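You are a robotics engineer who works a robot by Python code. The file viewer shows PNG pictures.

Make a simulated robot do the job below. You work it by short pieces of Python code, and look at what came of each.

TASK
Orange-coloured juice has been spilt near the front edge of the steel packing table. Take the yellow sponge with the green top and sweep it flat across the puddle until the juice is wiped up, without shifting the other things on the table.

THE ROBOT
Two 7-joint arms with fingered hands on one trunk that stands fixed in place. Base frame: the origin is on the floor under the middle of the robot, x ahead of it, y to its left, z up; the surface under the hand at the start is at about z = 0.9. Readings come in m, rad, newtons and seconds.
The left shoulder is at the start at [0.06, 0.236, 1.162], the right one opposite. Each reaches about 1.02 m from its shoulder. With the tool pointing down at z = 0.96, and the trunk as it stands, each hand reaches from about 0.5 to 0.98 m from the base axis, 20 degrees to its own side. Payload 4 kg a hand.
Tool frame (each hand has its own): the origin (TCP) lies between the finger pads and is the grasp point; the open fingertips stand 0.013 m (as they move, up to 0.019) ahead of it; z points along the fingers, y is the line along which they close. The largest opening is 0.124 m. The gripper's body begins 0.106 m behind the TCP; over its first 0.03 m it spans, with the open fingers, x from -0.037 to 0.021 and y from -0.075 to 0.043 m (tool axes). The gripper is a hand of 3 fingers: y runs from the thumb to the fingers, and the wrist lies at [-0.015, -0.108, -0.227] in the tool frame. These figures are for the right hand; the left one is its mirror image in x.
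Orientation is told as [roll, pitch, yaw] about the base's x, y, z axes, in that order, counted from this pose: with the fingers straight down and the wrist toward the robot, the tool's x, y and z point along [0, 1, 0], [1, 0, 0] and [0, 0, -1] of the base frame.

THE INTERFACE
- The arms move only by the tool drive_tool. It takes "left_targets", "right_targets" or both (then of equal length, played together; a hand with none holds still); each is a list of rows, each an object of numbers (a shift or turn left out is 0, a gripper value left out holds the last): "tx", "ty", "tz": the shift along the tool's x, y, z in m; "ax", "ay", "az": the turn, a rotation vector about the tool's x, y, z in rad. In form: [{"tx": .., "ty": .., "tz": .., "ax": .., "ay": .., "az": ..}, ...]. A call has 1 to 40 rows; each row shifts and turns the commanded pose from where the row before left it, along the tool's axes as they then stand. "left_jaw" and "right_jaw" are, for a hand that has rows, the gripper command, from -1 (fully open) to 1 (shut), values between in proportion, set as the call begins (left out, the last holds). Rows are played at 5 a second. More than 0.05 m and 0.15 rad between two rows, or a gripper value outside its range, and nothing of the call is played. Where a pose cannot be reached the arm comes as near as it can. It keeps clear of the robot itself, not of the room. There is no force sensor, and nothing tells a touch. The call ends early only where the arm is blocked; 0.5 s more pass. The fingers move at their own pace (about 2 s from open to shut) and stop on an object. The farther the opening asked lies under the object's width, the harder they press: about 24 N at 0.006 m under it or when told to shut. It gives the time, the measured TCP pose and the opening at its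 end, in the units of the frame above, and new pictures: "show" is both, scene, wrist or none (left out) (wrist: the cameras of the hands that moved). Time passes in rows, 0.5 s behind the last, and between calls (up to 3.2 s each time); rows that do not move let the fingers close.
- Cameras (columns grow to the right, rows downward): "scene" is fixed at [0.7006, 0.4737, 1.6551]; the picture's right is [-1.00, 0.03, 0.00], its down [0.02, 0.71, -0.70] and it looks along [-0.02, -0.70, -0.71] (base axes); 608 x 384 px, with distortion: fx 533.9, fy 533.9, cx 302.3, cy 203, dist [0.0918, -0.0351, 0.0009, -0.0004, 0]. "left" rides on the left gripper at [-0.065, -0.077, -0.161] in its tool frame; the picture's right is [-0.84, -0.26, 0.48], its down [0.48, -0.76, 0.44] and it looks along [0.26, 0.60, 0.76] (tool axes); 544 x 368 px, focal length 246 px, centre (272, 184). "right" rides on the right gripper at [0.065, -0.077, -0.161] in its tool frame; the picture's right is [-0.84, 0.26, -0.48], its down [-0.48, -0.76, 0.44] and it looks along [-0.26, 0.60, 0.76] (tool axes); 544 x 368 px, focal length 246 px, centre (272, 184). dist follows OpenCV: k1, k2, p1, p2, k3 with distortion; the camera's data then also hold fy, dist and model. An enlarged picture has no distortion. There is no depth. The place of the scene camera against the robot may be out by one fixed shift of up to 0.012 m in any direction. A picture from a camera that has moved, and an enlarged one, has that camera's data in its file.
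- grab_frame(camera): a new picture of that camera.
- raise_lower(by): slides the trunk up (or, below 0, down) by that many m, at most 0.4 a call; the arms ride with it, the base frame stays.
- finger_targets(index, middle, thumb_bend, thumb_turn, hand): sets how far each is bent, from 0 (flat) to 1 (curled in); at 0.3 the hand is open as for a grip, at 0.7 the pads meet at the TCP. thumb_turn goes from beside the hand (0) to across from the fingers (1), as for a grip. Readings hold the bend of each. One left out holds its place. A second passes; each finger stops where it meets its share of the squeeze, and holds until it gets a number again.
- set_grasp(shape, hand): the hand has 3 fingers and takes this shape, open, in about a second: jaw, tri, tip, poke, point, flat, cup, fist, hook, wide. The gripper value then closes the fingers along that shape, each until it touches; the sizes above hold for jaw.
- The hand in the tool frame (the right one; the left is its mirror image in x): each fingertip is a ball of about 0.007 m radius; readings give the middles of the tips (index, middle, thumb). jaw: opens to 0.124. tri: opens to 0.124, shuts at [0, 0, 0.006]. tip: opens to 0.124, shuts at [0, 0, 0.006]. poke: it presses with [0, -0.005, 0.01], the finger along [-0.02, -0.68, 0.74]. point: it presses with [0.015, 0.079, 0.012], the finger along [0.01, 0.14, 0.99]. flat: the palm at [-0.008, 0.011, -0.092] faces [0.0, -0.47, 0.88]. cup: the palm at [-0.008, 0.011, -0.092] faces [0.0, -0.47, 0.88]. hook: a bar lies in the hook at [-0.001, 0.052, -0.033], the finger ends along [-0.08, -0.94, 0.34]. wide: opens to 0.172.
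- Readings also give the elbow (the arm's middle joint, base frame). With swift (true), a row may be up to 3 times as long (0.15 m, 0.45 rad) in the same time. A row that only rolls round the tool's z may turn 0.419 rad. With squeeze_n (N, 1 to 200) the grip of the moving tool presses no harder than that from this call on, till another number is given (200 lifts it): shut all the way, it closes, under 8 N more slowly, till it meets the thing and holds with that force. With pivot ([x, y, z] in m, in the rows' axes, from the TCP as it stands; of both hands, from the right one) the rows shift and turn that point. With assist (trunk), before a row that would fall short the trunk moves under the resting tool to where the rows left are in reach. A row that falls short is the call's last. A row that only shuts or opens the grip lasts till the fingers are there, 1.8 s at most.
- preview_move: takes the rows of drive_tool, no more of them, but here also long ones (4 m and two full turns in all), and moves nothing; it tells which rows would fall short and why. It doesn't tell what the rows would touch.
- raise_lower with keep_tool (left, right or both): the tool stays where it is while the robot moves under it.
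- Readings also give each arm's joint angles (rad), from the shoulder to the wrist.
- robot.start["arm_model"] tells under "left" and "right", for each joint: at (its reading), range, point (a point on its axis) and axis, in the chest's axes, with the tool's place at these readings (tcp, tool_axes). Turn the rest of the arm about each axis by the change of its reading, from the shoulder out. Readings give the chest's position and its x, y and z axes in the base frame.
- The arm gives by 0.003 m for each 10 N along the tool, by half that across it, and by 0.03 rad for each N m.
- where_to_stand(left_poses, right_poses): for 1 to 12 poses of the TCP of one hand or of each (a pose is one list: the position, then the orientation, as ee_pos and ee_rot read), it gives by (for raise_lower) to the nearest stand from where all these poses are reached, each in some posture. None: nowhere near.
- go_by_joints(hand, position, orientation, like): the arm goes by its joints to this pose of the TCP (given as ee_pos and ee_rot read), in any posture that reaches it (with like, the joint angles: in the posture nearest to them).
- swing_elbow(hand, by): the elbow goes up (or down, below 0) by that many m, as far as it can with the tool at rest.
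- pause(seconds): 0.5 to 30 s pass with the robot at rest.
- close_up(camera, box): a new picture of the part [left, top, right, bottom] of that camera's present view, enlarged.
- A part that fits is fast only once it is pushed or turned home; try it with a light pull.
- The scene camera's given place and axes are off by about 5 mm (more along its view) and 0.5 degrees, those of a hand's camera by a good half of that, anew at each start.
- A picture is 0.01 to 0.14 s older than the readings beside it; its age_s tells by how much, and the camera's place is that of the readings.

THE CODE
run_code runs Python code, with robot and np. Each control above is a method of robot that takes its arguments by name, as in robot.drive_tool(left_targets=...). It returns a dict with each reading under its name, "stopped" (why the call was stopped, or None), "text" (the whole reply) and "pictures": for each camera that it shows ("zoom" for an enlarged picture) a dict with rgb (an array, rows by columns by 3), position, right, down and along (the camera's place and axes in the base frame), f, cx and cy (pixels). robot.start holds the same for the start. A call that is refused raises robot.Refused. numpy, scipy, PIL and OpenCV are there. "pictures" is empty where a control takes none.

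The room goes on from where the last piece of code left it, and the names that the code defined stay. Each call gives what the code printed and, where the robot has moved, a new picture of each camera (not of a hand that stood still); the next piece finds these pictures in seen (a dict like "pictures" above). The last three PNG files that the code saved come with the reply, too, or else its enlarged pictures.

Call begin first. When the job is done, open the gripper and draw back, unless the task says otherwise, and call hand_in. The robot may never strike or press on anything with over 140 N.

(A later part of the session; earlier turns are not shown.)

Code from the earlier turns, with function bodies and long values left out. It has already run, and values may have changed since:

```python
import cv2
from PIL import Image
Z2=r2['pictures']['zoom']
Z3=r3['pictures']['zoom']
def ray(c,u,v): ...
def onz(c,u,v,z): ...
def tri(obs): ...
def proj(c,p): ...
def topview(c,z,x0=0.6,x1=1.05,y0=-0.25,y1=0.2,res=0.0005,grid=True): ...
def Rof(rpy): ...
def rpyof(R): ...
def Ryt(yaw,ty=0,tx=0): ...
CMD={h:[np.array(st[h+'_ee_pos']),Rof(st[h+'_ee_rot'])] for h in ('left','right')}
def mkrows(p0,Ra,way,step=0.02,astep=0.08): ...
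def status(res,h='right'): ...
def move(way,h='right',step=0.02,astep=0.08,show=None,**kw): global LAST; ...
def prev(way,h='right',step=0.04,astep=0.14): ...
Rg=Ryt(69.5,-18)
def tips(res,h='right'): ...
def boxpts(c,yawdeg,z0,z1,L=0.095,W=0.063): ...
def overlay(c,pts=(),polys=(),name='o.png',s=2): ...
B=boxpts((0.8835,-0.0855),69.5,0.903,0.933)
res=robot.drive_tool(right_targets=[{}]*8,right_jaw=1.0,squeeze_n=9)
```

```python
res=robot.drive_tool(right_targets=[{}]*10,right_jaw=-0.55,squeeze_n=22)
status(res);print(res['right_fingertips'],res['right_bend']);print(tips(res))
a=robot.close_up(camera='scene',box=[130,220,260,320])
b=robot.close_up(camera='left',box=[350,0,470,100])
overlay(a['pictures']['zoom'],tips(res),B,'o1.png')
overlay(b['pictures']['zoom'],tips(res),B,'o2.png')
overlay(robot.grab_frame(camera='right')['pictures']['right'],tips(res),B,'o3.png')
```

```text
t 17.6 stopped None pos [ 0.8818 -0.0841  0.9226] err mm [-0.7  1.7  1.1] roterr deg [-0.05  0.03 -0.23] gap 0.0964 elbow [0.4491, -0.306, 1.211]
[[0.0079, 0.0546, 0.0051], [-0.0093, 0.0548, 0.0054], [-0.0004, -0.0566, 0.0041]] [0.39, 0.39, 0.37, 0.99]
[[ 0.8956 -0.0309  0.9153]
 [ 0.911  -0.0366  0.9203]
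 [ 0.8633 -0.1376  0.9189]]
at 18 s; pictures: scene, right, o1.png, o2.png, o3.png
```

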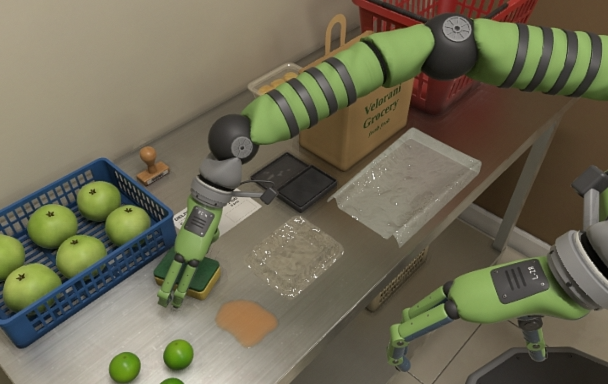

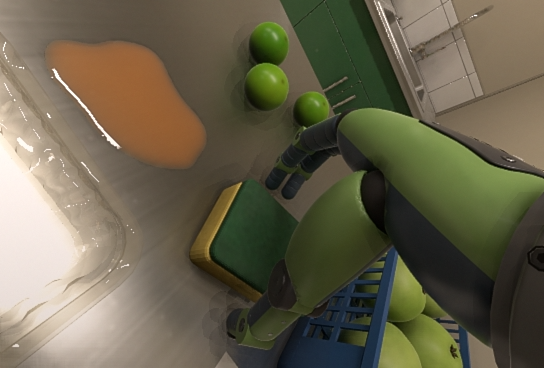

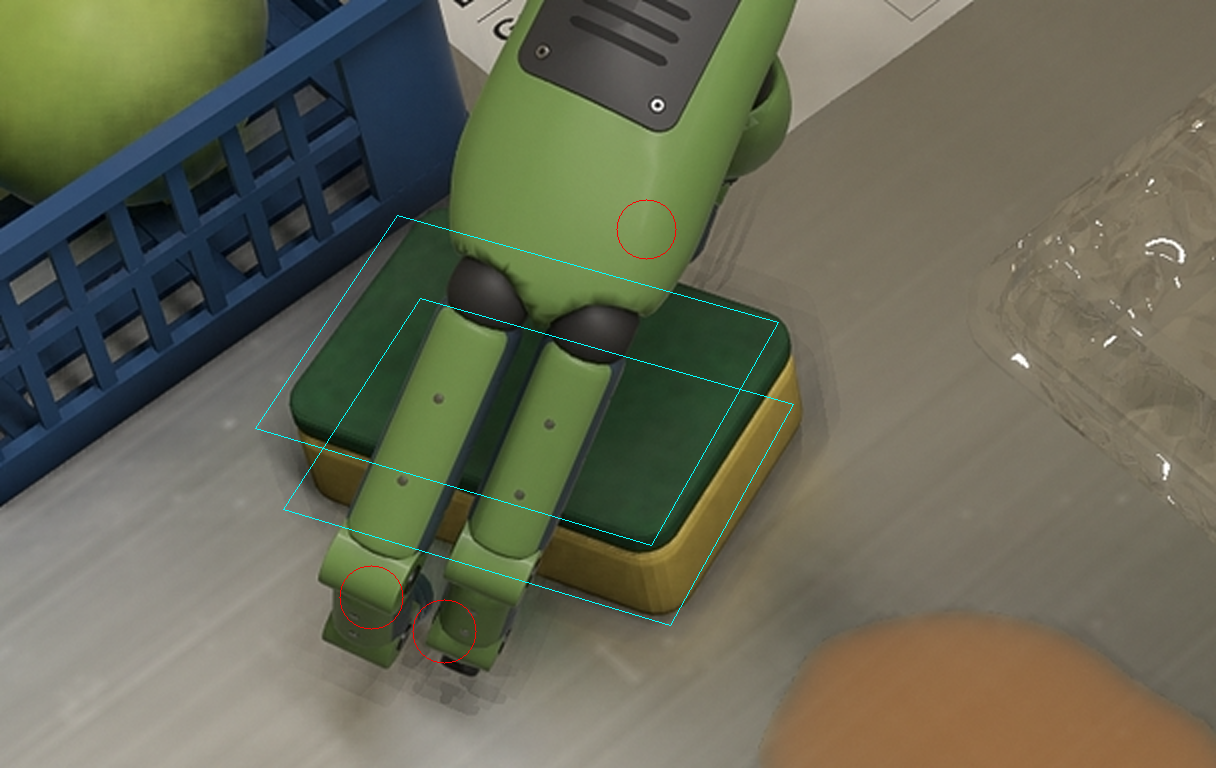

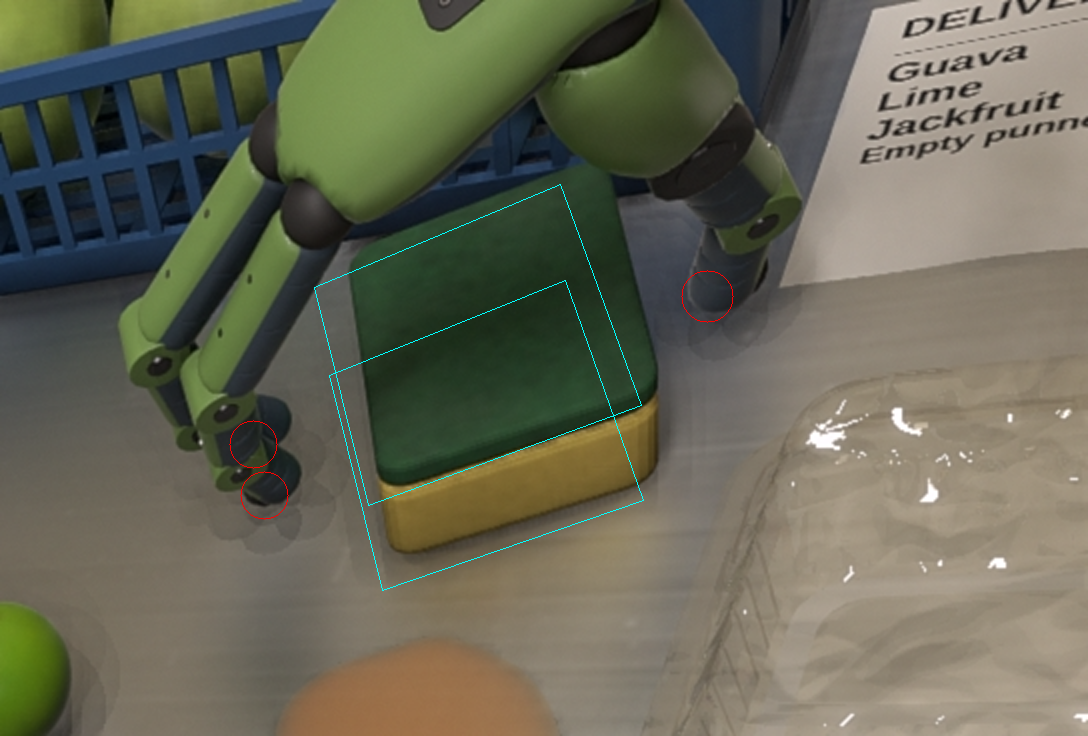

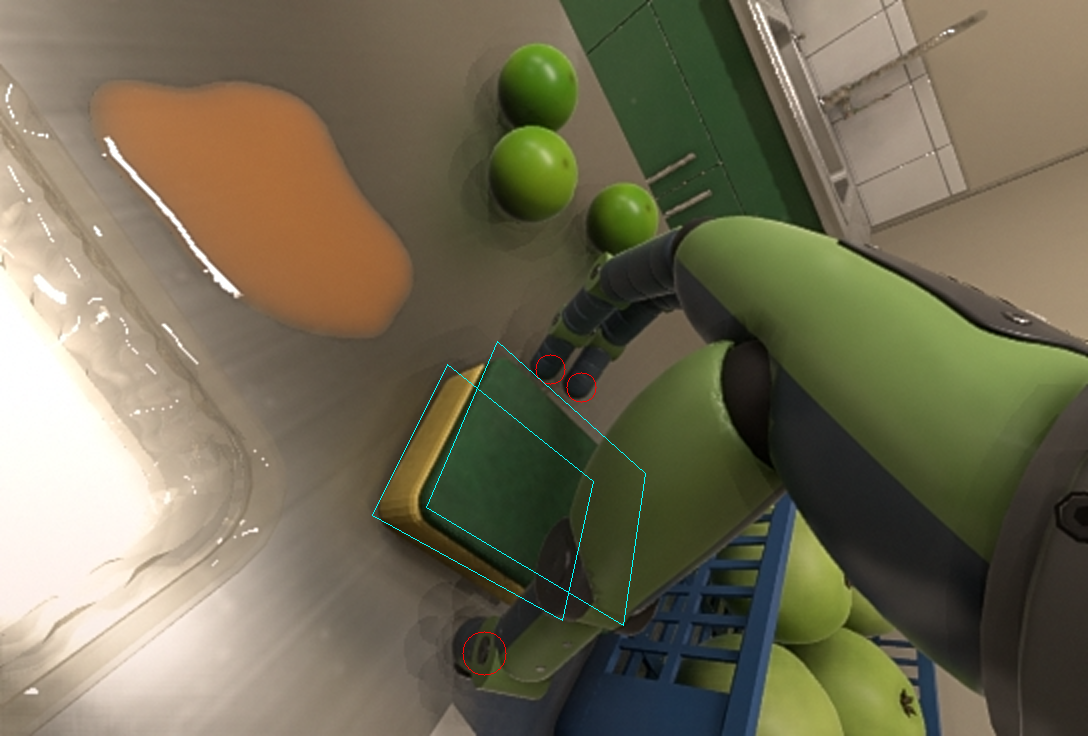

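```python
Rg=Ryt(67.5,-18)
res=move([((0.8805,-0.0905,0.9215),Rg)],step=0.003)
res=robot.drive_tool(right_targets=[{}]*8,right_jaw=0.22)
status(res);print(res['right_fingertips'],res['right_bend']);print(tips(res))
a=robot.close_up(camera='scene',box=[130,220,260,320])
b=robot.close_up(camera='left',box=[350,0,470,100])
```

```text
t 18.5 stopped None pos [ 0.8795 -0.089   0.9223] err mm [-1.   1.5  0.8] roterr deg [-0.06  0.16 -0.01] gap 0.0964 elbow [0.4498, -0.3125, 1.2197]
t 21.4 stopped None pos [ 0.8807 -0.0912  0.9229] err mm [ 0.2 -0.7  1.4] roterr deg [ 0.05  0.11 -0.01] gap 0.042 elbow [0.4498, -0.3125, 1.2197]
[[0.0093, 0.025, 0.0048], [-0.0089, 0.0238, 0.0053], [-0.0006, -0.0347, 0.0067]] [0.58, 0.59, 0.53, 1.0]
[[ 0.8835 -0.0653  0.9155]
 [ 0.8991 -0.0731  0.9206]
 [ 0.8698 -0.1243  0.9167]]
at 21 s; pictures: scene, right, 047_zoom.png, 048_zoom.png
```

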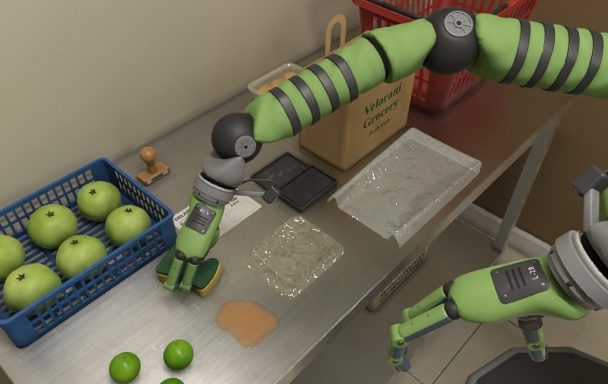

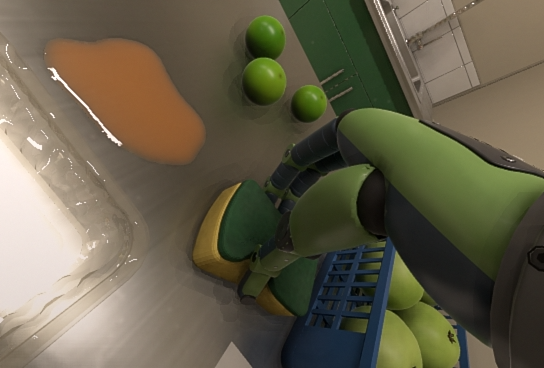

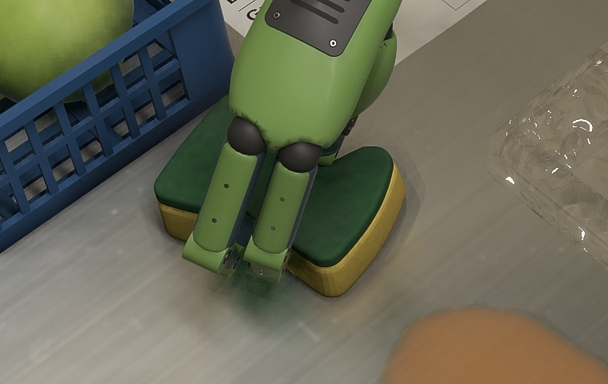

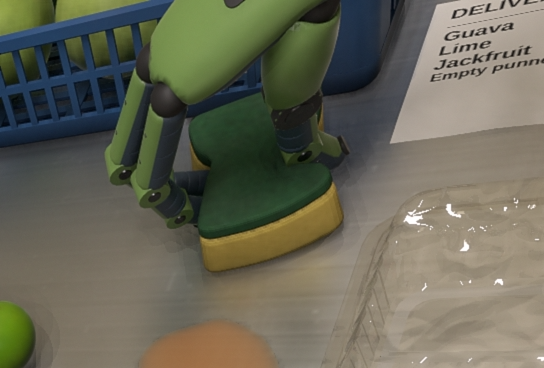

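```python
res=move([((0.8785,-0.0885,0.935),Rg),((0.868,-0.075,0.965),Rg)],step=0.008)
print(res['right_fingertips'])
RL=Rof([0,np.radians(-50),np.radians(-25)])
prev([((0.60,0.25,0.99),RL)],h='left')
```

```text
t 23.3 stopped None pos [ 0.8663 -0.0743  0.9641] err mm [-1.7  0.7 -0.9] roterr deg [-0.19  0.15 -0.06] gap 0.043 elbow [0.437, -0.3122, 1.2522]
[[0.0093, 0.025, 0.0048], [-0.0089, 0.0238, 0.0053], [0.0, -0.0351, 0.0066]]
7 every row is in reach
left fingertips at the last pose, as now bent (base frame): [[0.639, 0.223, 1.041], [0.646, 0.238, 1.041], [0.56, 0.268, 0.937]]
at 23 s; pictures: scene, right
```

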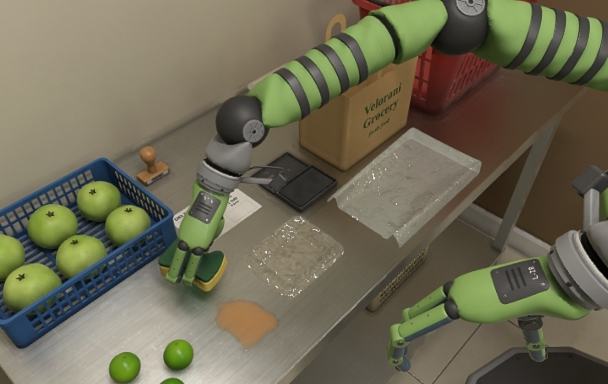

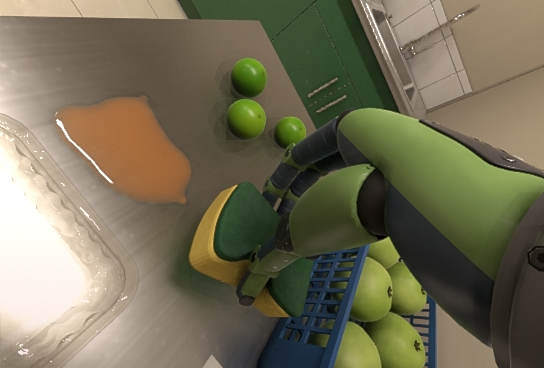

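```python
res=move([((0.60,0.25,0.99),RL)],h='left',step=0.03,astep=0.12)
L=robot.grab_frame(camera='left')['pictures']['left']
uv=proj(L,(0.83,-0.04,0.93));print(uv,L['position'])
b=robot.close_up(camera='left',box=[int(uv[0]-65),int(uv[1]-45),int(uv[0]+65),int(uv[1]+45)])
a=robot.close_up(camera='scene',box=[130,220,330,360])
```

```text
t 28.2 stopped None pos [0.598  0.2506 0.9899] err mm [-2.   0.6 -0.1] roterr deg [-0.03 -0.07  0.13] gap 0.1235 elbow [0.0941, 0.5905, 0.985]
[398.2058 163.9254] [0.4132 0.2647 1.0322]
at 28 s; pictures: scene, left, 055_zoom.png, 056_zoom.png
```

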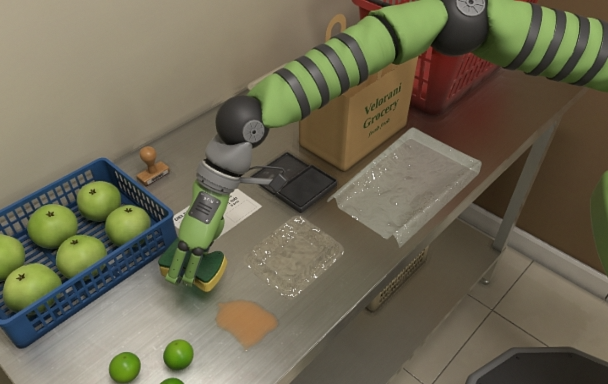

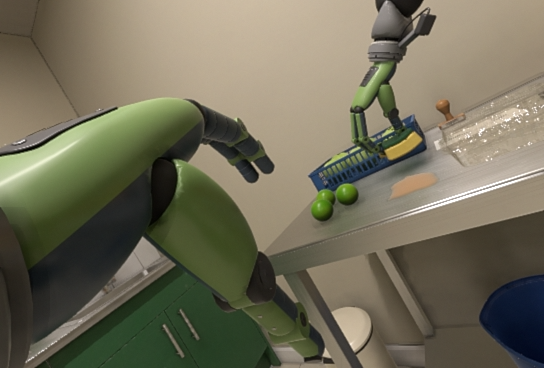

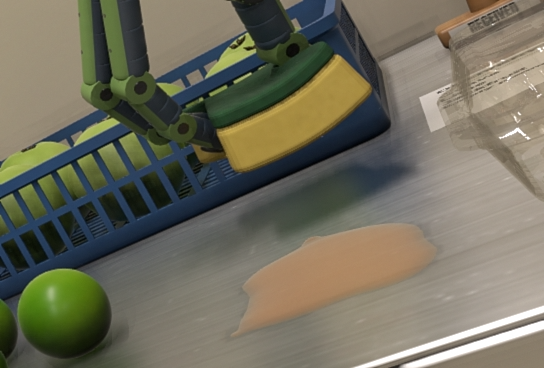

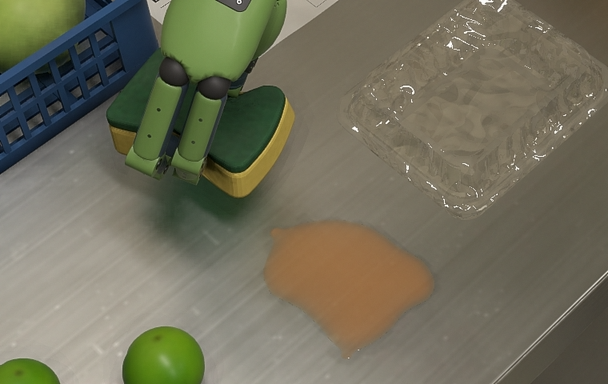

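```python
def level(c,target,f=None,W=900,H=560):
    al=np.array(target)-c['position'];dist=np.linalg.norm(al);al/=dist
    rt=np.cross(al,[0,0,1]);rt/=np.linalg.norm(rt);dn=np.cross(al,rt)
    f=f or dist*W/0.26
    K=np.array([[c['f'],0,c['cx']],[0,c['f'],c['cy']],[0,0,1]]);K2=np.array([[f,0,W/2],[0,f,H/2],[0,0,1]])
    Hm=K2@np.array([rt,dn,al])@np.array([c['right'],c['down'],c['along']]).T@np.linalg.inv(K)
    im=cv2.warpPerspective(np.ascontiguousarray(c['rgb']),Hm,(W,H),flags=cv2.INTER_CUBIC)
    return dict(rgb=im,position=c['position'],right=rt,down=dn,along=al,f=f,cx=W/2,cy=H/2)
def zoomat(cam,target,hw=55,hh=None):
    c=robot.grab_frame(camera=cam)['pictures'][cam]
    uv=proj(c,target);hh=hh or hw*0.68
    Hh,Ww=c['rgb'].shape[:2]
    box=[int(max(0,uv[0]-hw)),int(max(0,uv[1]-hh)),int(min(Ww,uv[0]+hw)),int(min(Hh,uv[1]+hh))]
    return robot.close_up(camera=cam,box=box)['pictures']['zoom']
def side(target,name='side.png'):
    z=zoomat('left',target,62,50);l=level(z,target);Image.fromarray(l['rgb']).save(name);return l
l=side((0.866,-0.074,0.95))
sc=zoomat('scene',(0.866,-0.074,0.96),55);Image.fromarray(sc['rgb']).save('sc.png')
rc=robot.close_up(camera='right',box=[160,160,350,340])['pictures']['zoom'];Image.fromarray(rc['rgb']).save('rc.png')
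```

```text
at 28 s; pictures: side.png, sc.png, rc.png
```

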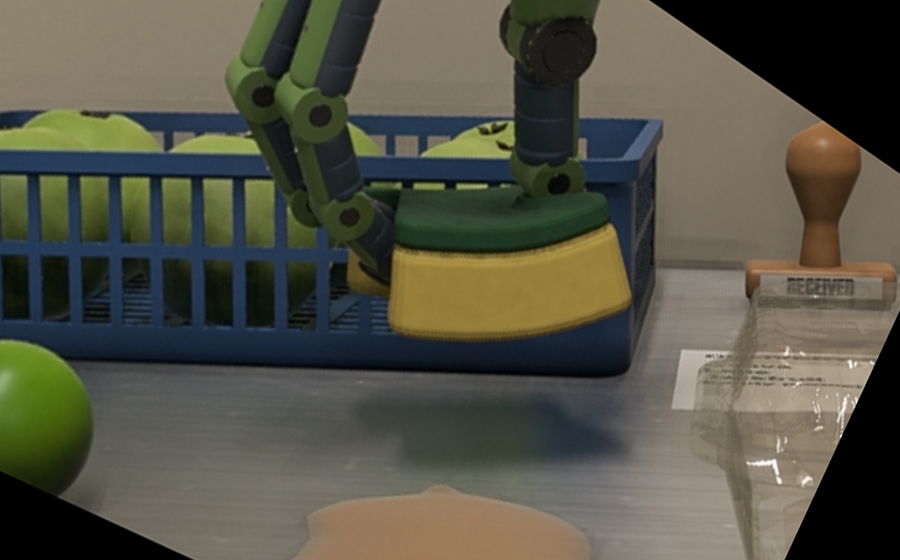

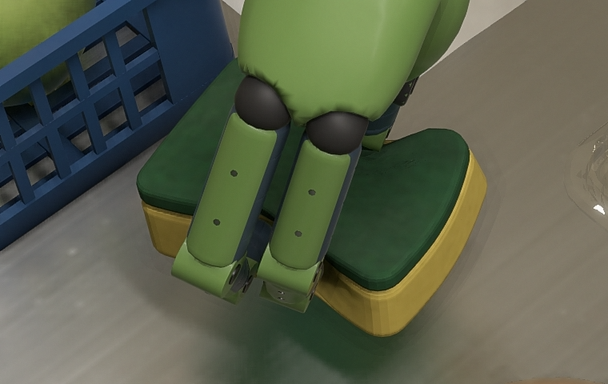

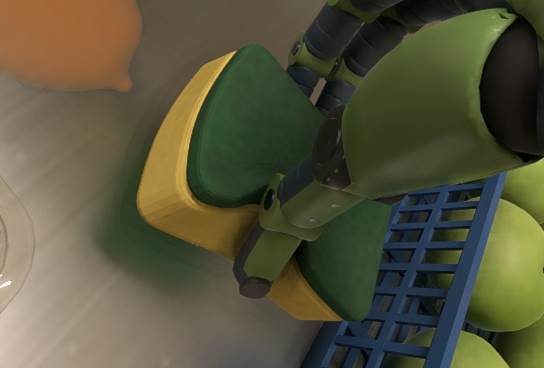

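```python
Hn=robot.grab_frame(camera='right')['pictures']['right']
Sn=zoomat('scene',(0.76,-0.05,0.92),90)
rowsim=[]
for z in (0.925,0.94):
    rowsim.append(np.hstack([topview(c,z,0.66,0.86,-0.15,0.05,0.0005) for c in (Hn,Sn,Z2,Z3)]))
Image.fromarray(np.vstack(rowsim)).save('t1.png')
```

```text
at 28 s; pictures: t1.png
```

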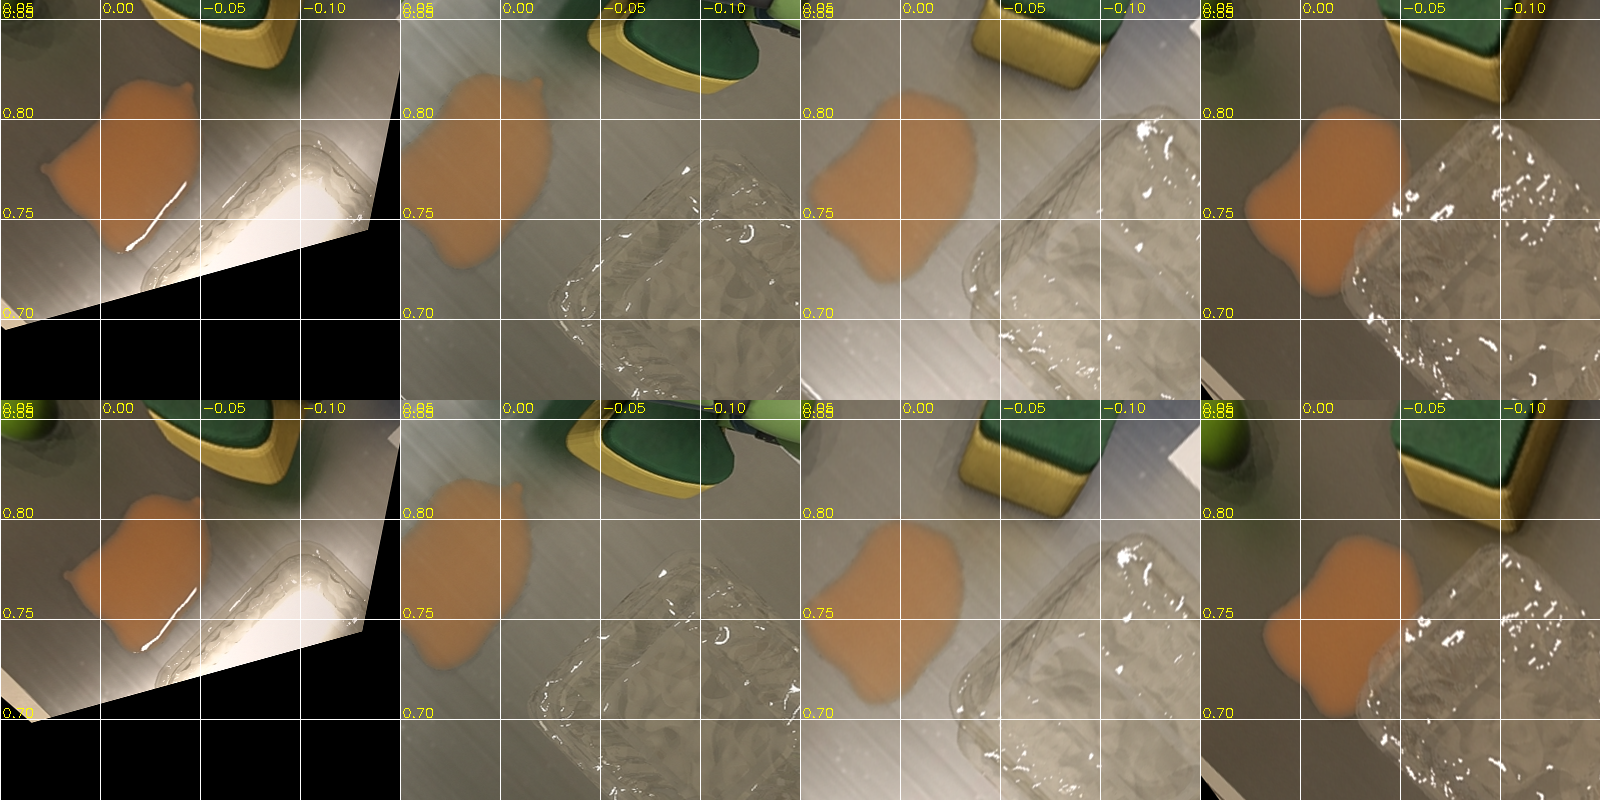

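```python
def P(u,v,z): return np.array([(u+v)/2**.5,(u-v)/2**.5,z])
for y0,y1,ve in [(115,100,0.65),(110,90,0.66),(120,110,0.64)]:
    print(y0,y1,ve)
    prev([(P(0.56,0.62,0.985),Ryt(80,-18)),(P(0.562,0.47,0.985),Ryt(y0,-18)),(P(0.562,0.47,0.92),Ryt(y0,-18)),(P(0.562,0.55,0.92),Ryt(y0,-18)),(P(0.562,ve,0.92),Ryt(y1,-18))],step=0.02)
```

```text
115 100 0.65
24 every row is in reach
right fingertips at the last pose, as now bent (base frame): [[0.846, -0.039, 0.913], [0.863, -0.037, 0.919], [0.865, -0.096, 0.914]]
110 90 0.66
25 every row is in reach
right fingertips at the last pose, as now bent (base frame): [[0.857, -0.044, 0.913], [0.874, -0.045, 0.919], [0.866, -0.104, 0.914]]
120 110 0.64
24 right hand would fall short: row 24 (row 24: the arm is stretched; short by 0.003 m and 0.0 rad; no clear posture reaches the last pose from here; it does with the tool turned by [0.175, -0.489, 0.0] rad about the base axes; with assist the robot looks for a place from which the rows are in reach)
right fingertips at the last pose, as now bent (base frame): [[0.835, -0.034, 0.913], [0.851, -0.029, 0.919], [0.864, -0.087, 0.914]]
at 28 s; pictures: scene
```

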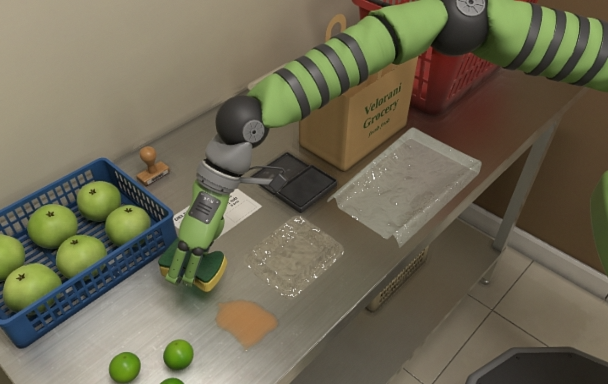

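```python
Rw=Ryt(115,-18)
res=move([(P(0.56,0.62,0.985),Ryt(80,-18)),(P(0.562,0.47,0.985),Rw),(P(0.562,0.47,0.937),Rw)],step=0.015,astep=0.08)
def look(t=None):
    t=CMD['right'][0] if t is None else t
    l=side((t[0],t[1],0.925))
    sc=zoomat('scene',((t[0]+0.78)/2,t[1]/2,0.91),85);Image.fromarray(sc['rgb']).save('sc.png')
    return l,sc
l,sc=look()
```

```text
t 32.6 stopped None pos [0.7287 0.0662 0.9374] err mm [-1.   1.1  0.4] roterr deg [-0.03 -0.07 -0.18] gap 0.043 elbow [0.4498, -0.307, 1.2153]
at 33 s; pictures: scene, right, side.png, sc.png
```

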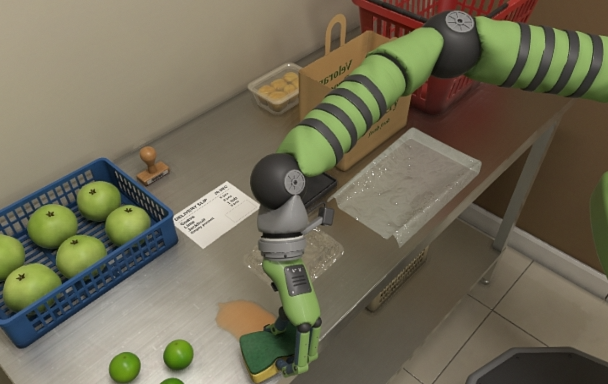

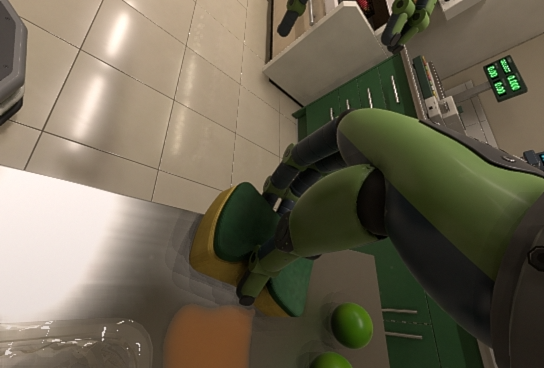

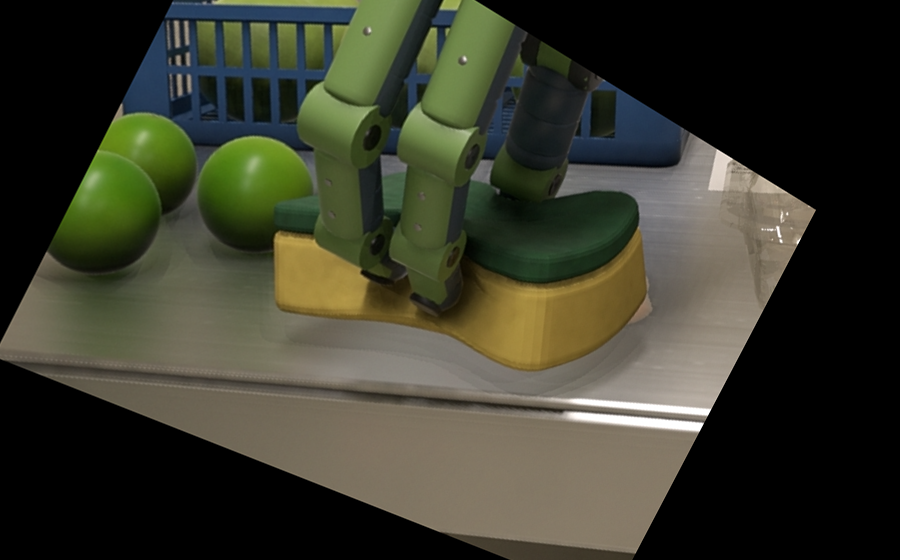

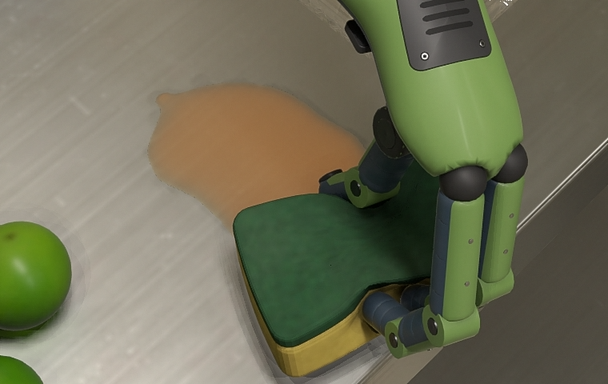

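```python
res=move([(P(0.562,0.475,0.9195),Rw)],step=0.004)
print(tips(res))
l,sc=look()
```

```text
t 33.9 stopped None pos [0.7319 0.0638 0.9235] err mm [-1.4  2.3  4. ] roterr deg [ 0.02 -0.04 -0.18] gap 0.043 elbow [0.449, -0.3062, 1.2048]
[[0.7158 0.0837 0.9158]
 [0.7311 0.0896 0.9212]
 [0.7493 0.0316 0.9167]]
at 34 s; pictures: scene, right, side.png, sc.png
```

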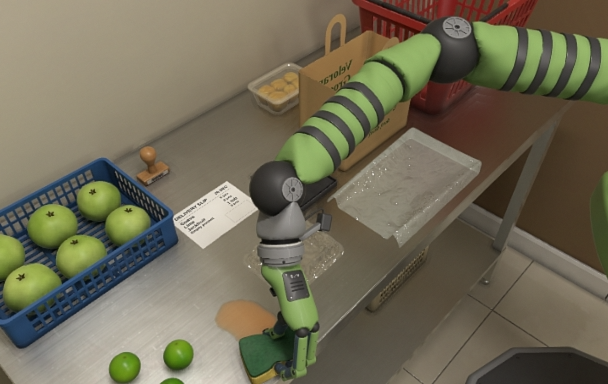

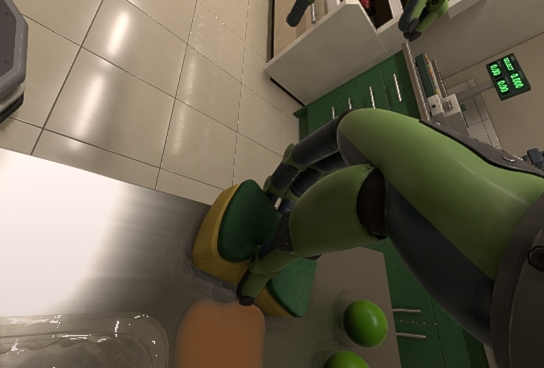

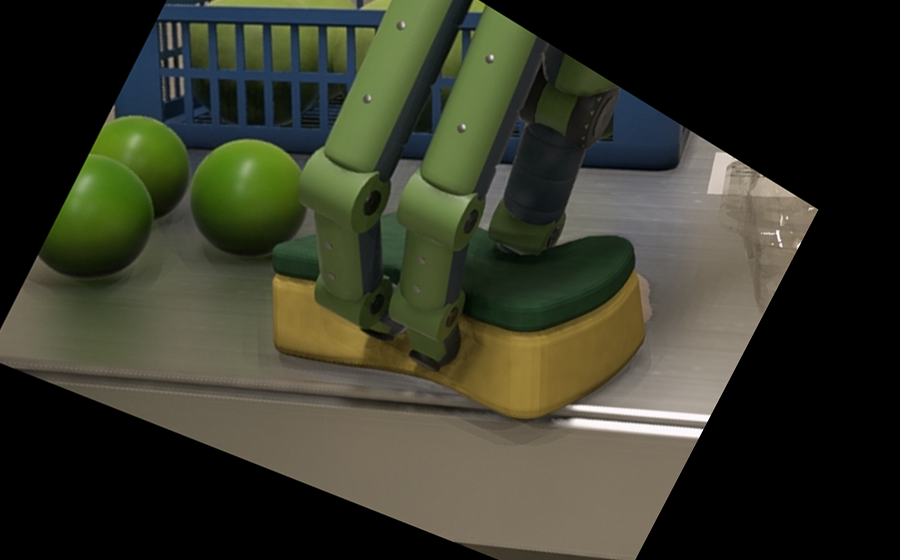

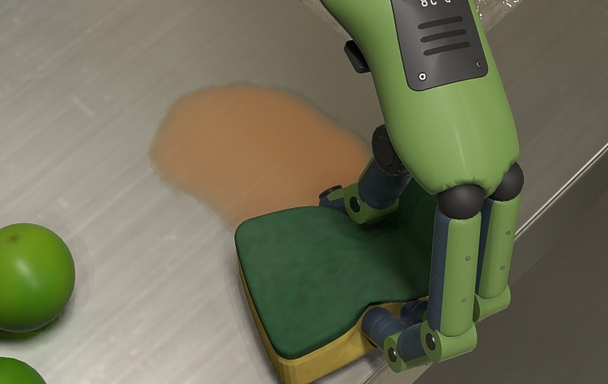

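```python
res=move([(P(0.560,0.56,0.9195),Rw)],step=0.005)
print(tips(res))
l,sc=look()
```

```text
t 38.2 stopped None pos [ 0.7917 -0.0003  0.9222] err mm [-0.3 -0.3  2.7] roterr deg [ 0.07 -0.02 -0.18] gap 0.0432 elbow [0.4568, -0.2937, 1.1816]
[[ 0.7756  0.0194  0.915 ]
 [ 0.7909  0.0255  0.9199]
 [ 0.8091 -0.0324  0.9153]]
at 38 s; pictures: scene, right, side.png, sc.png
```

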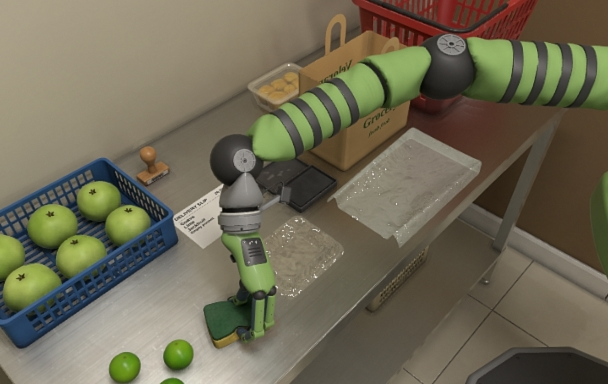

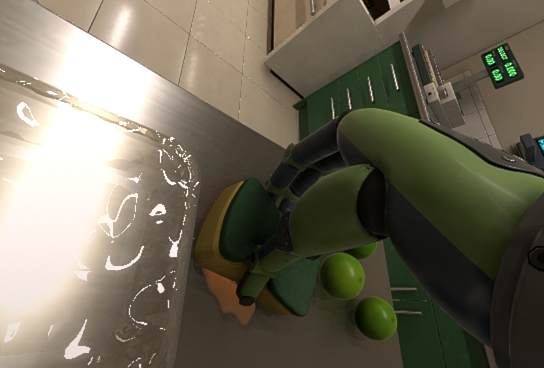

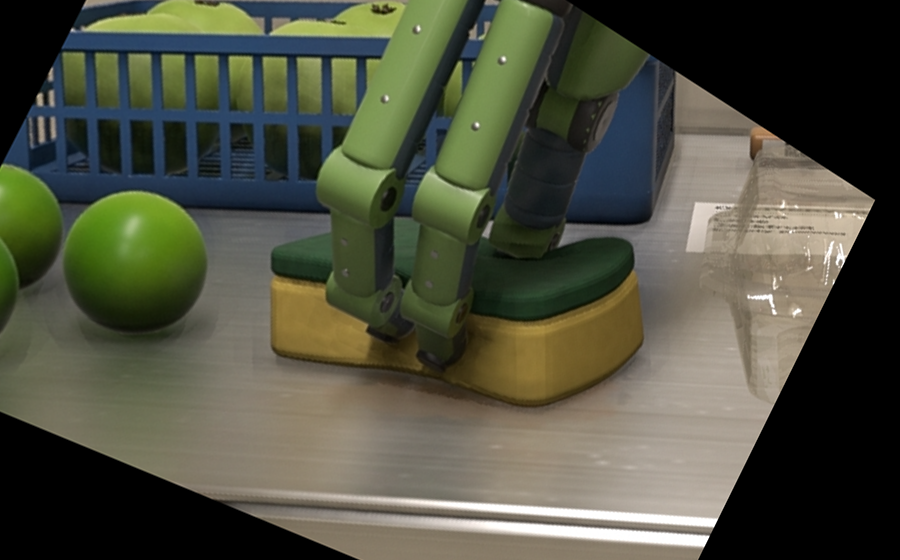

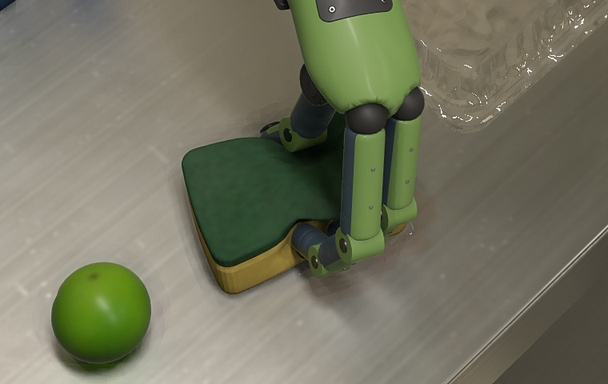

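```python
res=move([(P(0.558,0.60,0.9192),Ryt(112,-18)),(P(0.558,0.655,0.9192),Ryt(98,-18))],step=0.005,astep=0.03)
print(tips(res))
l,sc=look()
```

```text
t 42.6 stopped None pos [ 0.8559 -0.0688  0.9211] err mm [-1.8 -0.2  1.9] roterr deg [0.22 0.1  0.21] gap 0.0432 elbow [0.4528, -0.283, 1.1722]
[[ 0.8461 -0.0453  0.914 ]
 [ 0.8625 -0.0438  0.9189]
 [ 0.8634 -0.1046  0.9141]]
at 43 s; pictures: scene, right, side.png, sc.png
```

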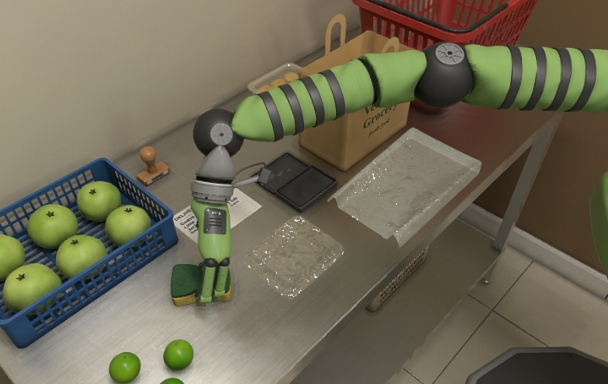

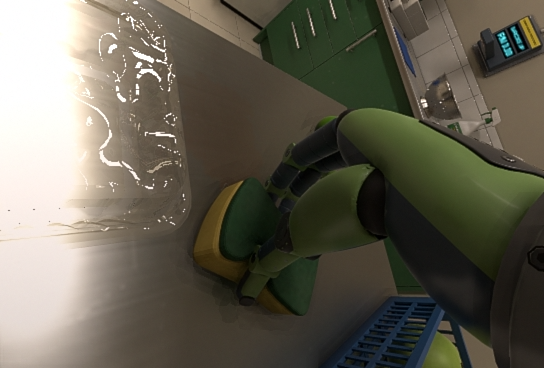

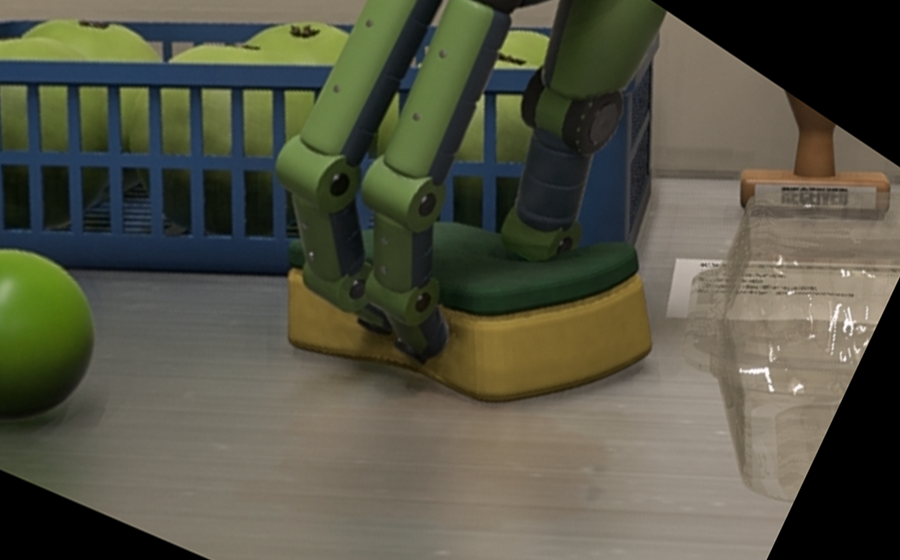

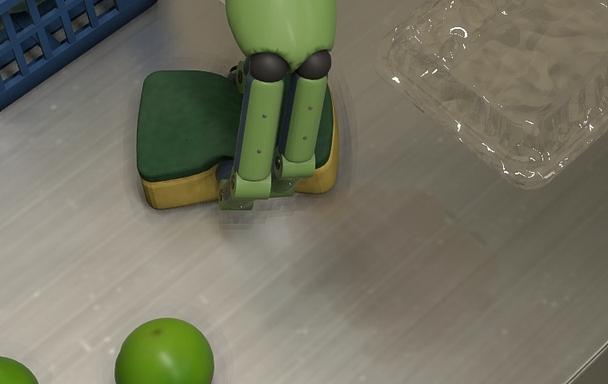

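```python
sc1=zoomat('scene',(0.78,0,0.903),70)
zc=0.9185
res=move([(P(0.556,0.60,zc),Ryt(112,-18)),(P(0.556,0.56,zc),Rw),(P(0.556,0.48,zc),Rw)],step=0.005,astep=0.03)
l,sc=look()
Image.fromarray(l['rgb']).save('side0.png')
res=move([(P(0.555,0.56,zc),Rw),(P(0.555,0.60,zc),Ryt(112,-18)),(P(0.557,0.655,zc),Ryt(98,-18))],step=0.005,astep=0.03)
l,sc=look()
```

```text
t 50.3 stopped None pos [0.7339 0.0539 0.9193] err mm [1.3 0.2 0.8] roterr deg [-0.04 -0.2  -0.01] gap 0.0439 elbow [0.4485, -0.313, 1.2002]
t 58.2 stopped None pos [ 0.857  -0.0666  0.9209] err mm [-0.   2.7  2.4] roterr deg [ 0.25 -0.13  0.03] gap 0.0439 elbow [0.4568, -0.2822, 1.1702]
at 58 s; pictures: scene, side0.png, side.png, sc.png
```

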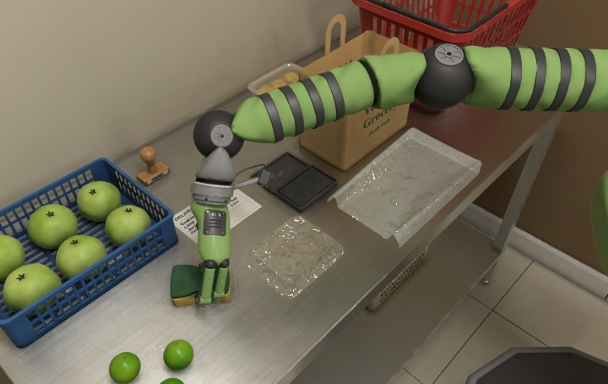

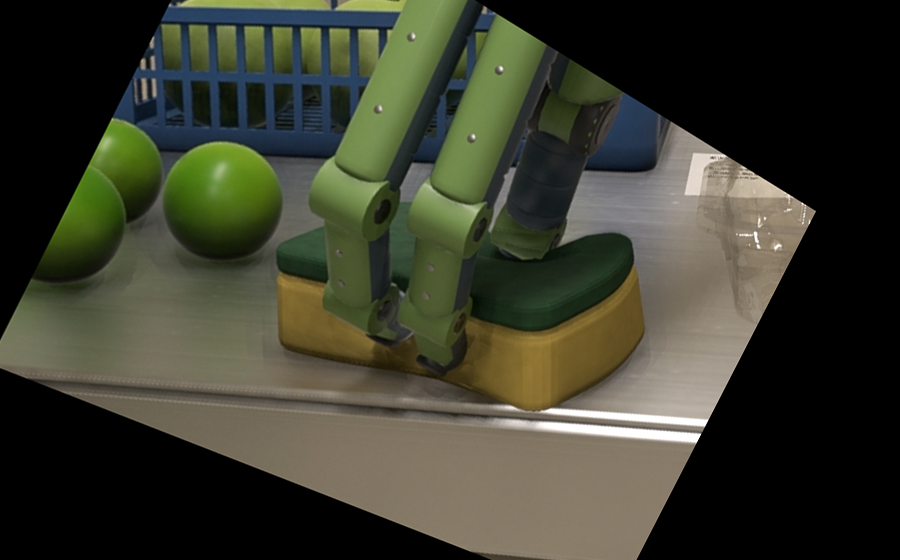

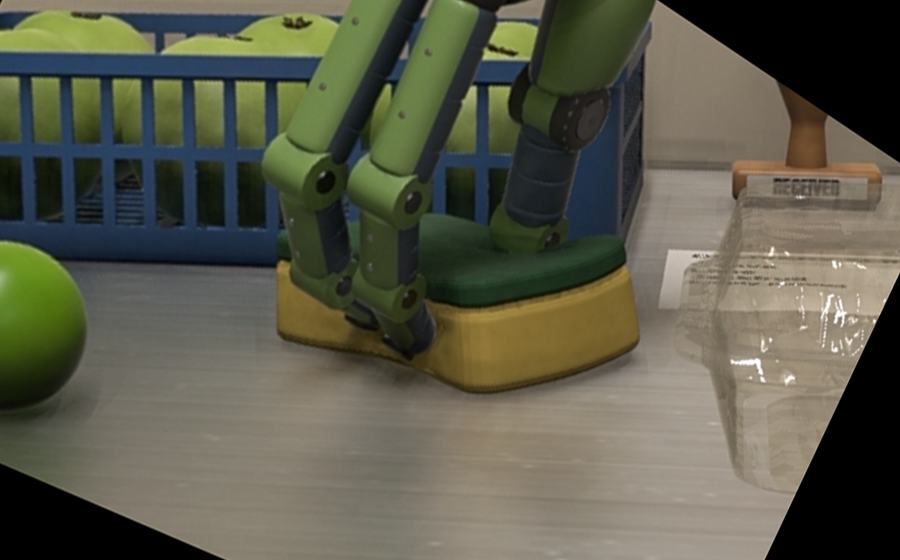

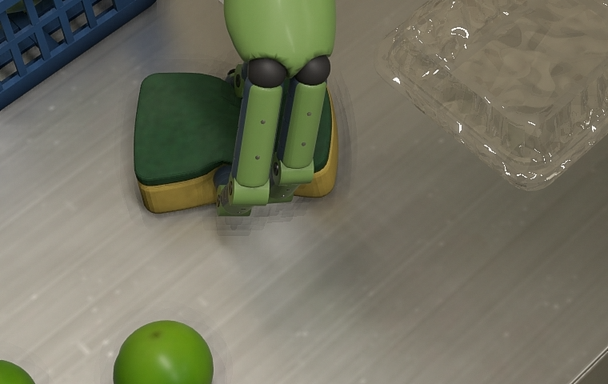

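```python
res=move([(P(0.557,0.655,0.95),Ryt(98,-18)),((0.87,-0.085,1.0),Ryt(67.5,-18))],step=0.01,astep=0.06)
def resid(c,x0=0.66,x1=0.94,y0=-0.14,y1=0.14,res=0.0005):
    t=topview(c,0.902,x0,x1,y0,y1,res,grid=False)
    lab=cv2.cvtColor(cv2.GaussianBlur(t,(0,0),2).astype(np.float32)/255,cv2.COLOR_RGB2LAB)
    a=lab[...,1];m=np.median(a[t.sum(-1)>0])
    e=np.clip((a-m)*25+128,0,255).astype(np.uint8)
    return np.vstack([topview(c,0.902,x0,x1,y0,y1,res),np.dstack([e]*3)])
s2=zoomat('scene',(0.79,0,0.903),95)
h2=robot.grab_frame(camera='right')['pictures']['right']
Image.fromarray(np.hstack([resid(sc1),resid(s2),resid(h2)])).save('t1.png')
```

```text
t 61.4 stopped None pos [ 0.8695 -0.0836  0.9997] err mm [-0.5  1.4 -0.3] roterr deg [-0.01 -0.17  0.11] gap 0.0437 elbow [0.4337, -0.3217, 1.2653]
at 61 s; pictures: scene, right, t1.png
```

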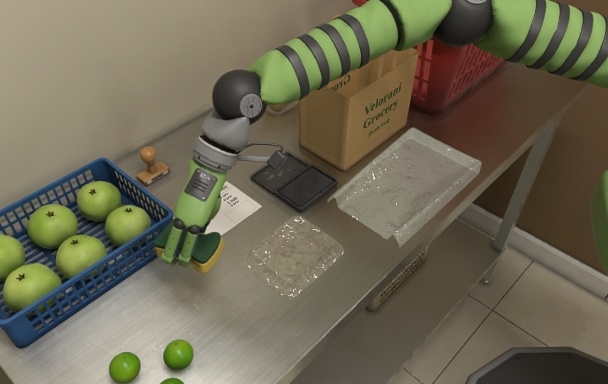

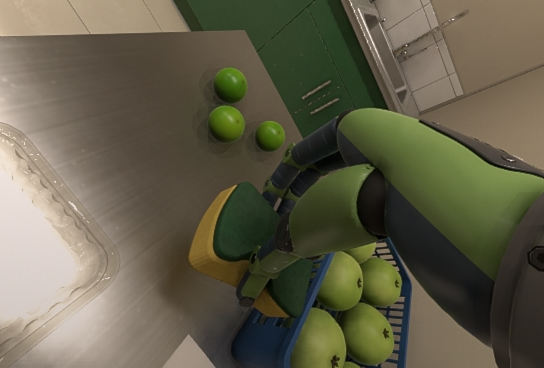

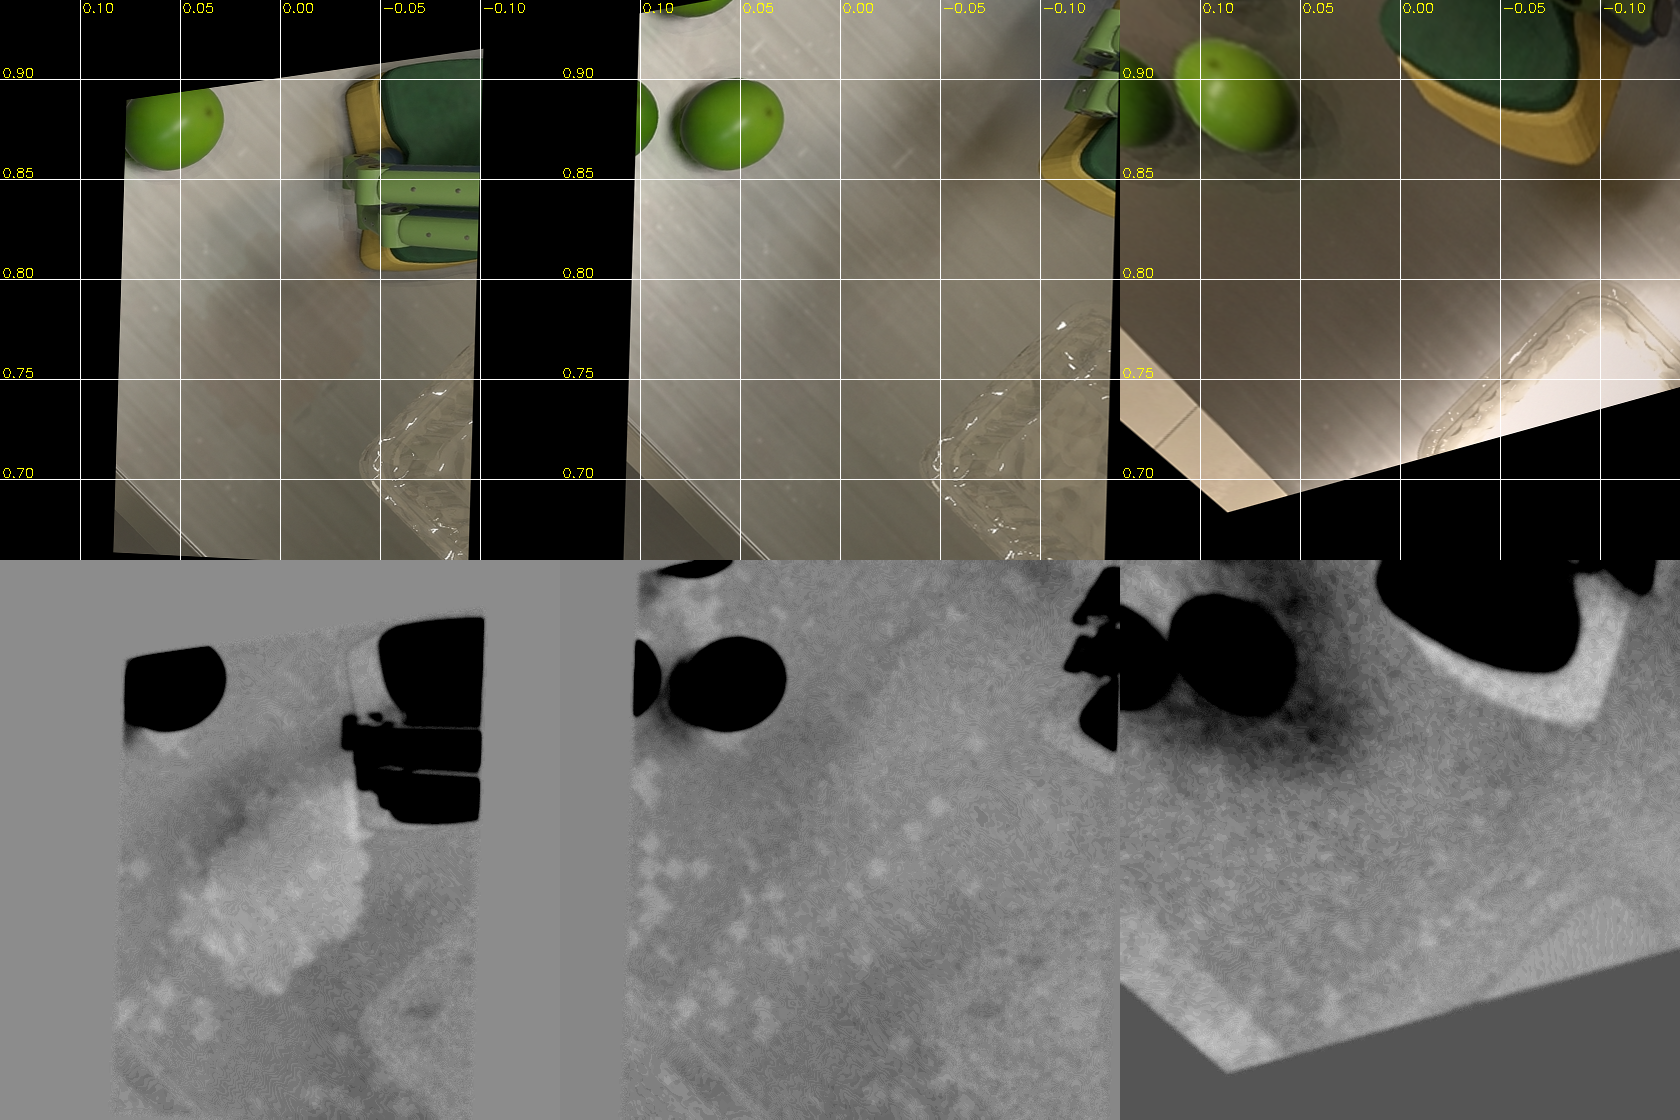

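```python
res=move([(P(0.562,0.65,0.96),Ryt(98,-18)),(P(0.562,0.65,0.935),Ryt(98,-18))],step=0.01,astep=0.06)
res=move([(P(0.562,0.65,zc),Ryt(98,-18))],step=0.004)
res=move([(P(0.563,0.60,zc),Ryt(112,-18)),(P(0.563,0.56,zc),Rw),(P(0.563,0.48,zc),Rw)],step=0.005,astep=0.03)
res=move([(P(0.556,0.49,zc),Rw),(P(0.556,0.56,zc),Rw),(P(0.556,0.60,zc),Ryt(112,-18)),(P(0.557,0.655,zc),Ryt(98,-18))],step=0.005,astep=0.03)
res=move([(P(0.557,0.655,0.95),Ryt(98,-18)),((0.875,-0.082,0.97),Ryt(69,-18))],step=0.01,astep=0.06)
s3=zoomat('scene',(0.79,0,0.903),95)
h3=robot.grab_frame(camera='right')['pictures']['right']
Image.fromarray(np.hstack([resid(s3),resid(h3)])).save('t1.png')
```

```text
t 64.2 stopped None pos [ 0.8577 -0.0595  0.9359] err mm [0.7 2.7 0.9] roterr deg [ 0.05  0.07 -0.25] gap 0.0437 elbow [0.4564, -0.2796, 1.1812]
t 65.8 stopped None pos [ 0.8576 -0.061   0.9213] err mm [0.6 1.2 2.8] roterr deg [ 0.05  0.07 -0.37] gap 0.044 elbow [0.4576, -0.2796, 1.1746]
t 73.2 stopped None pos [0.7385 0.0584 0.9204] err mm [ 1.  -0.3  1.9] roterr deg [-0.13  0.14 -0.01] gap 0.0441 elbow [0.4495, -0.3041, 1.1944]
t 81.2 stopped None pos [ 0.8569 -0.0651  0.9208] err mm [-0.1  4.2  2.3] roterr deg [ 0.2  -0.19 -0.08] gap 0.0439 elbow [0.4566, -0.2889, 1.1749]
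t 84.2 stopped None pos [ 0.8742 -0.079   0.9703] err mm [-0.8  3.   0.3] roterr deg [-0.28  0.06  0.33] gap 0.0442 elbow [0.4437, -0.3143, 1.2412]
at 84 s; pictures: scene, right, t1.png
```

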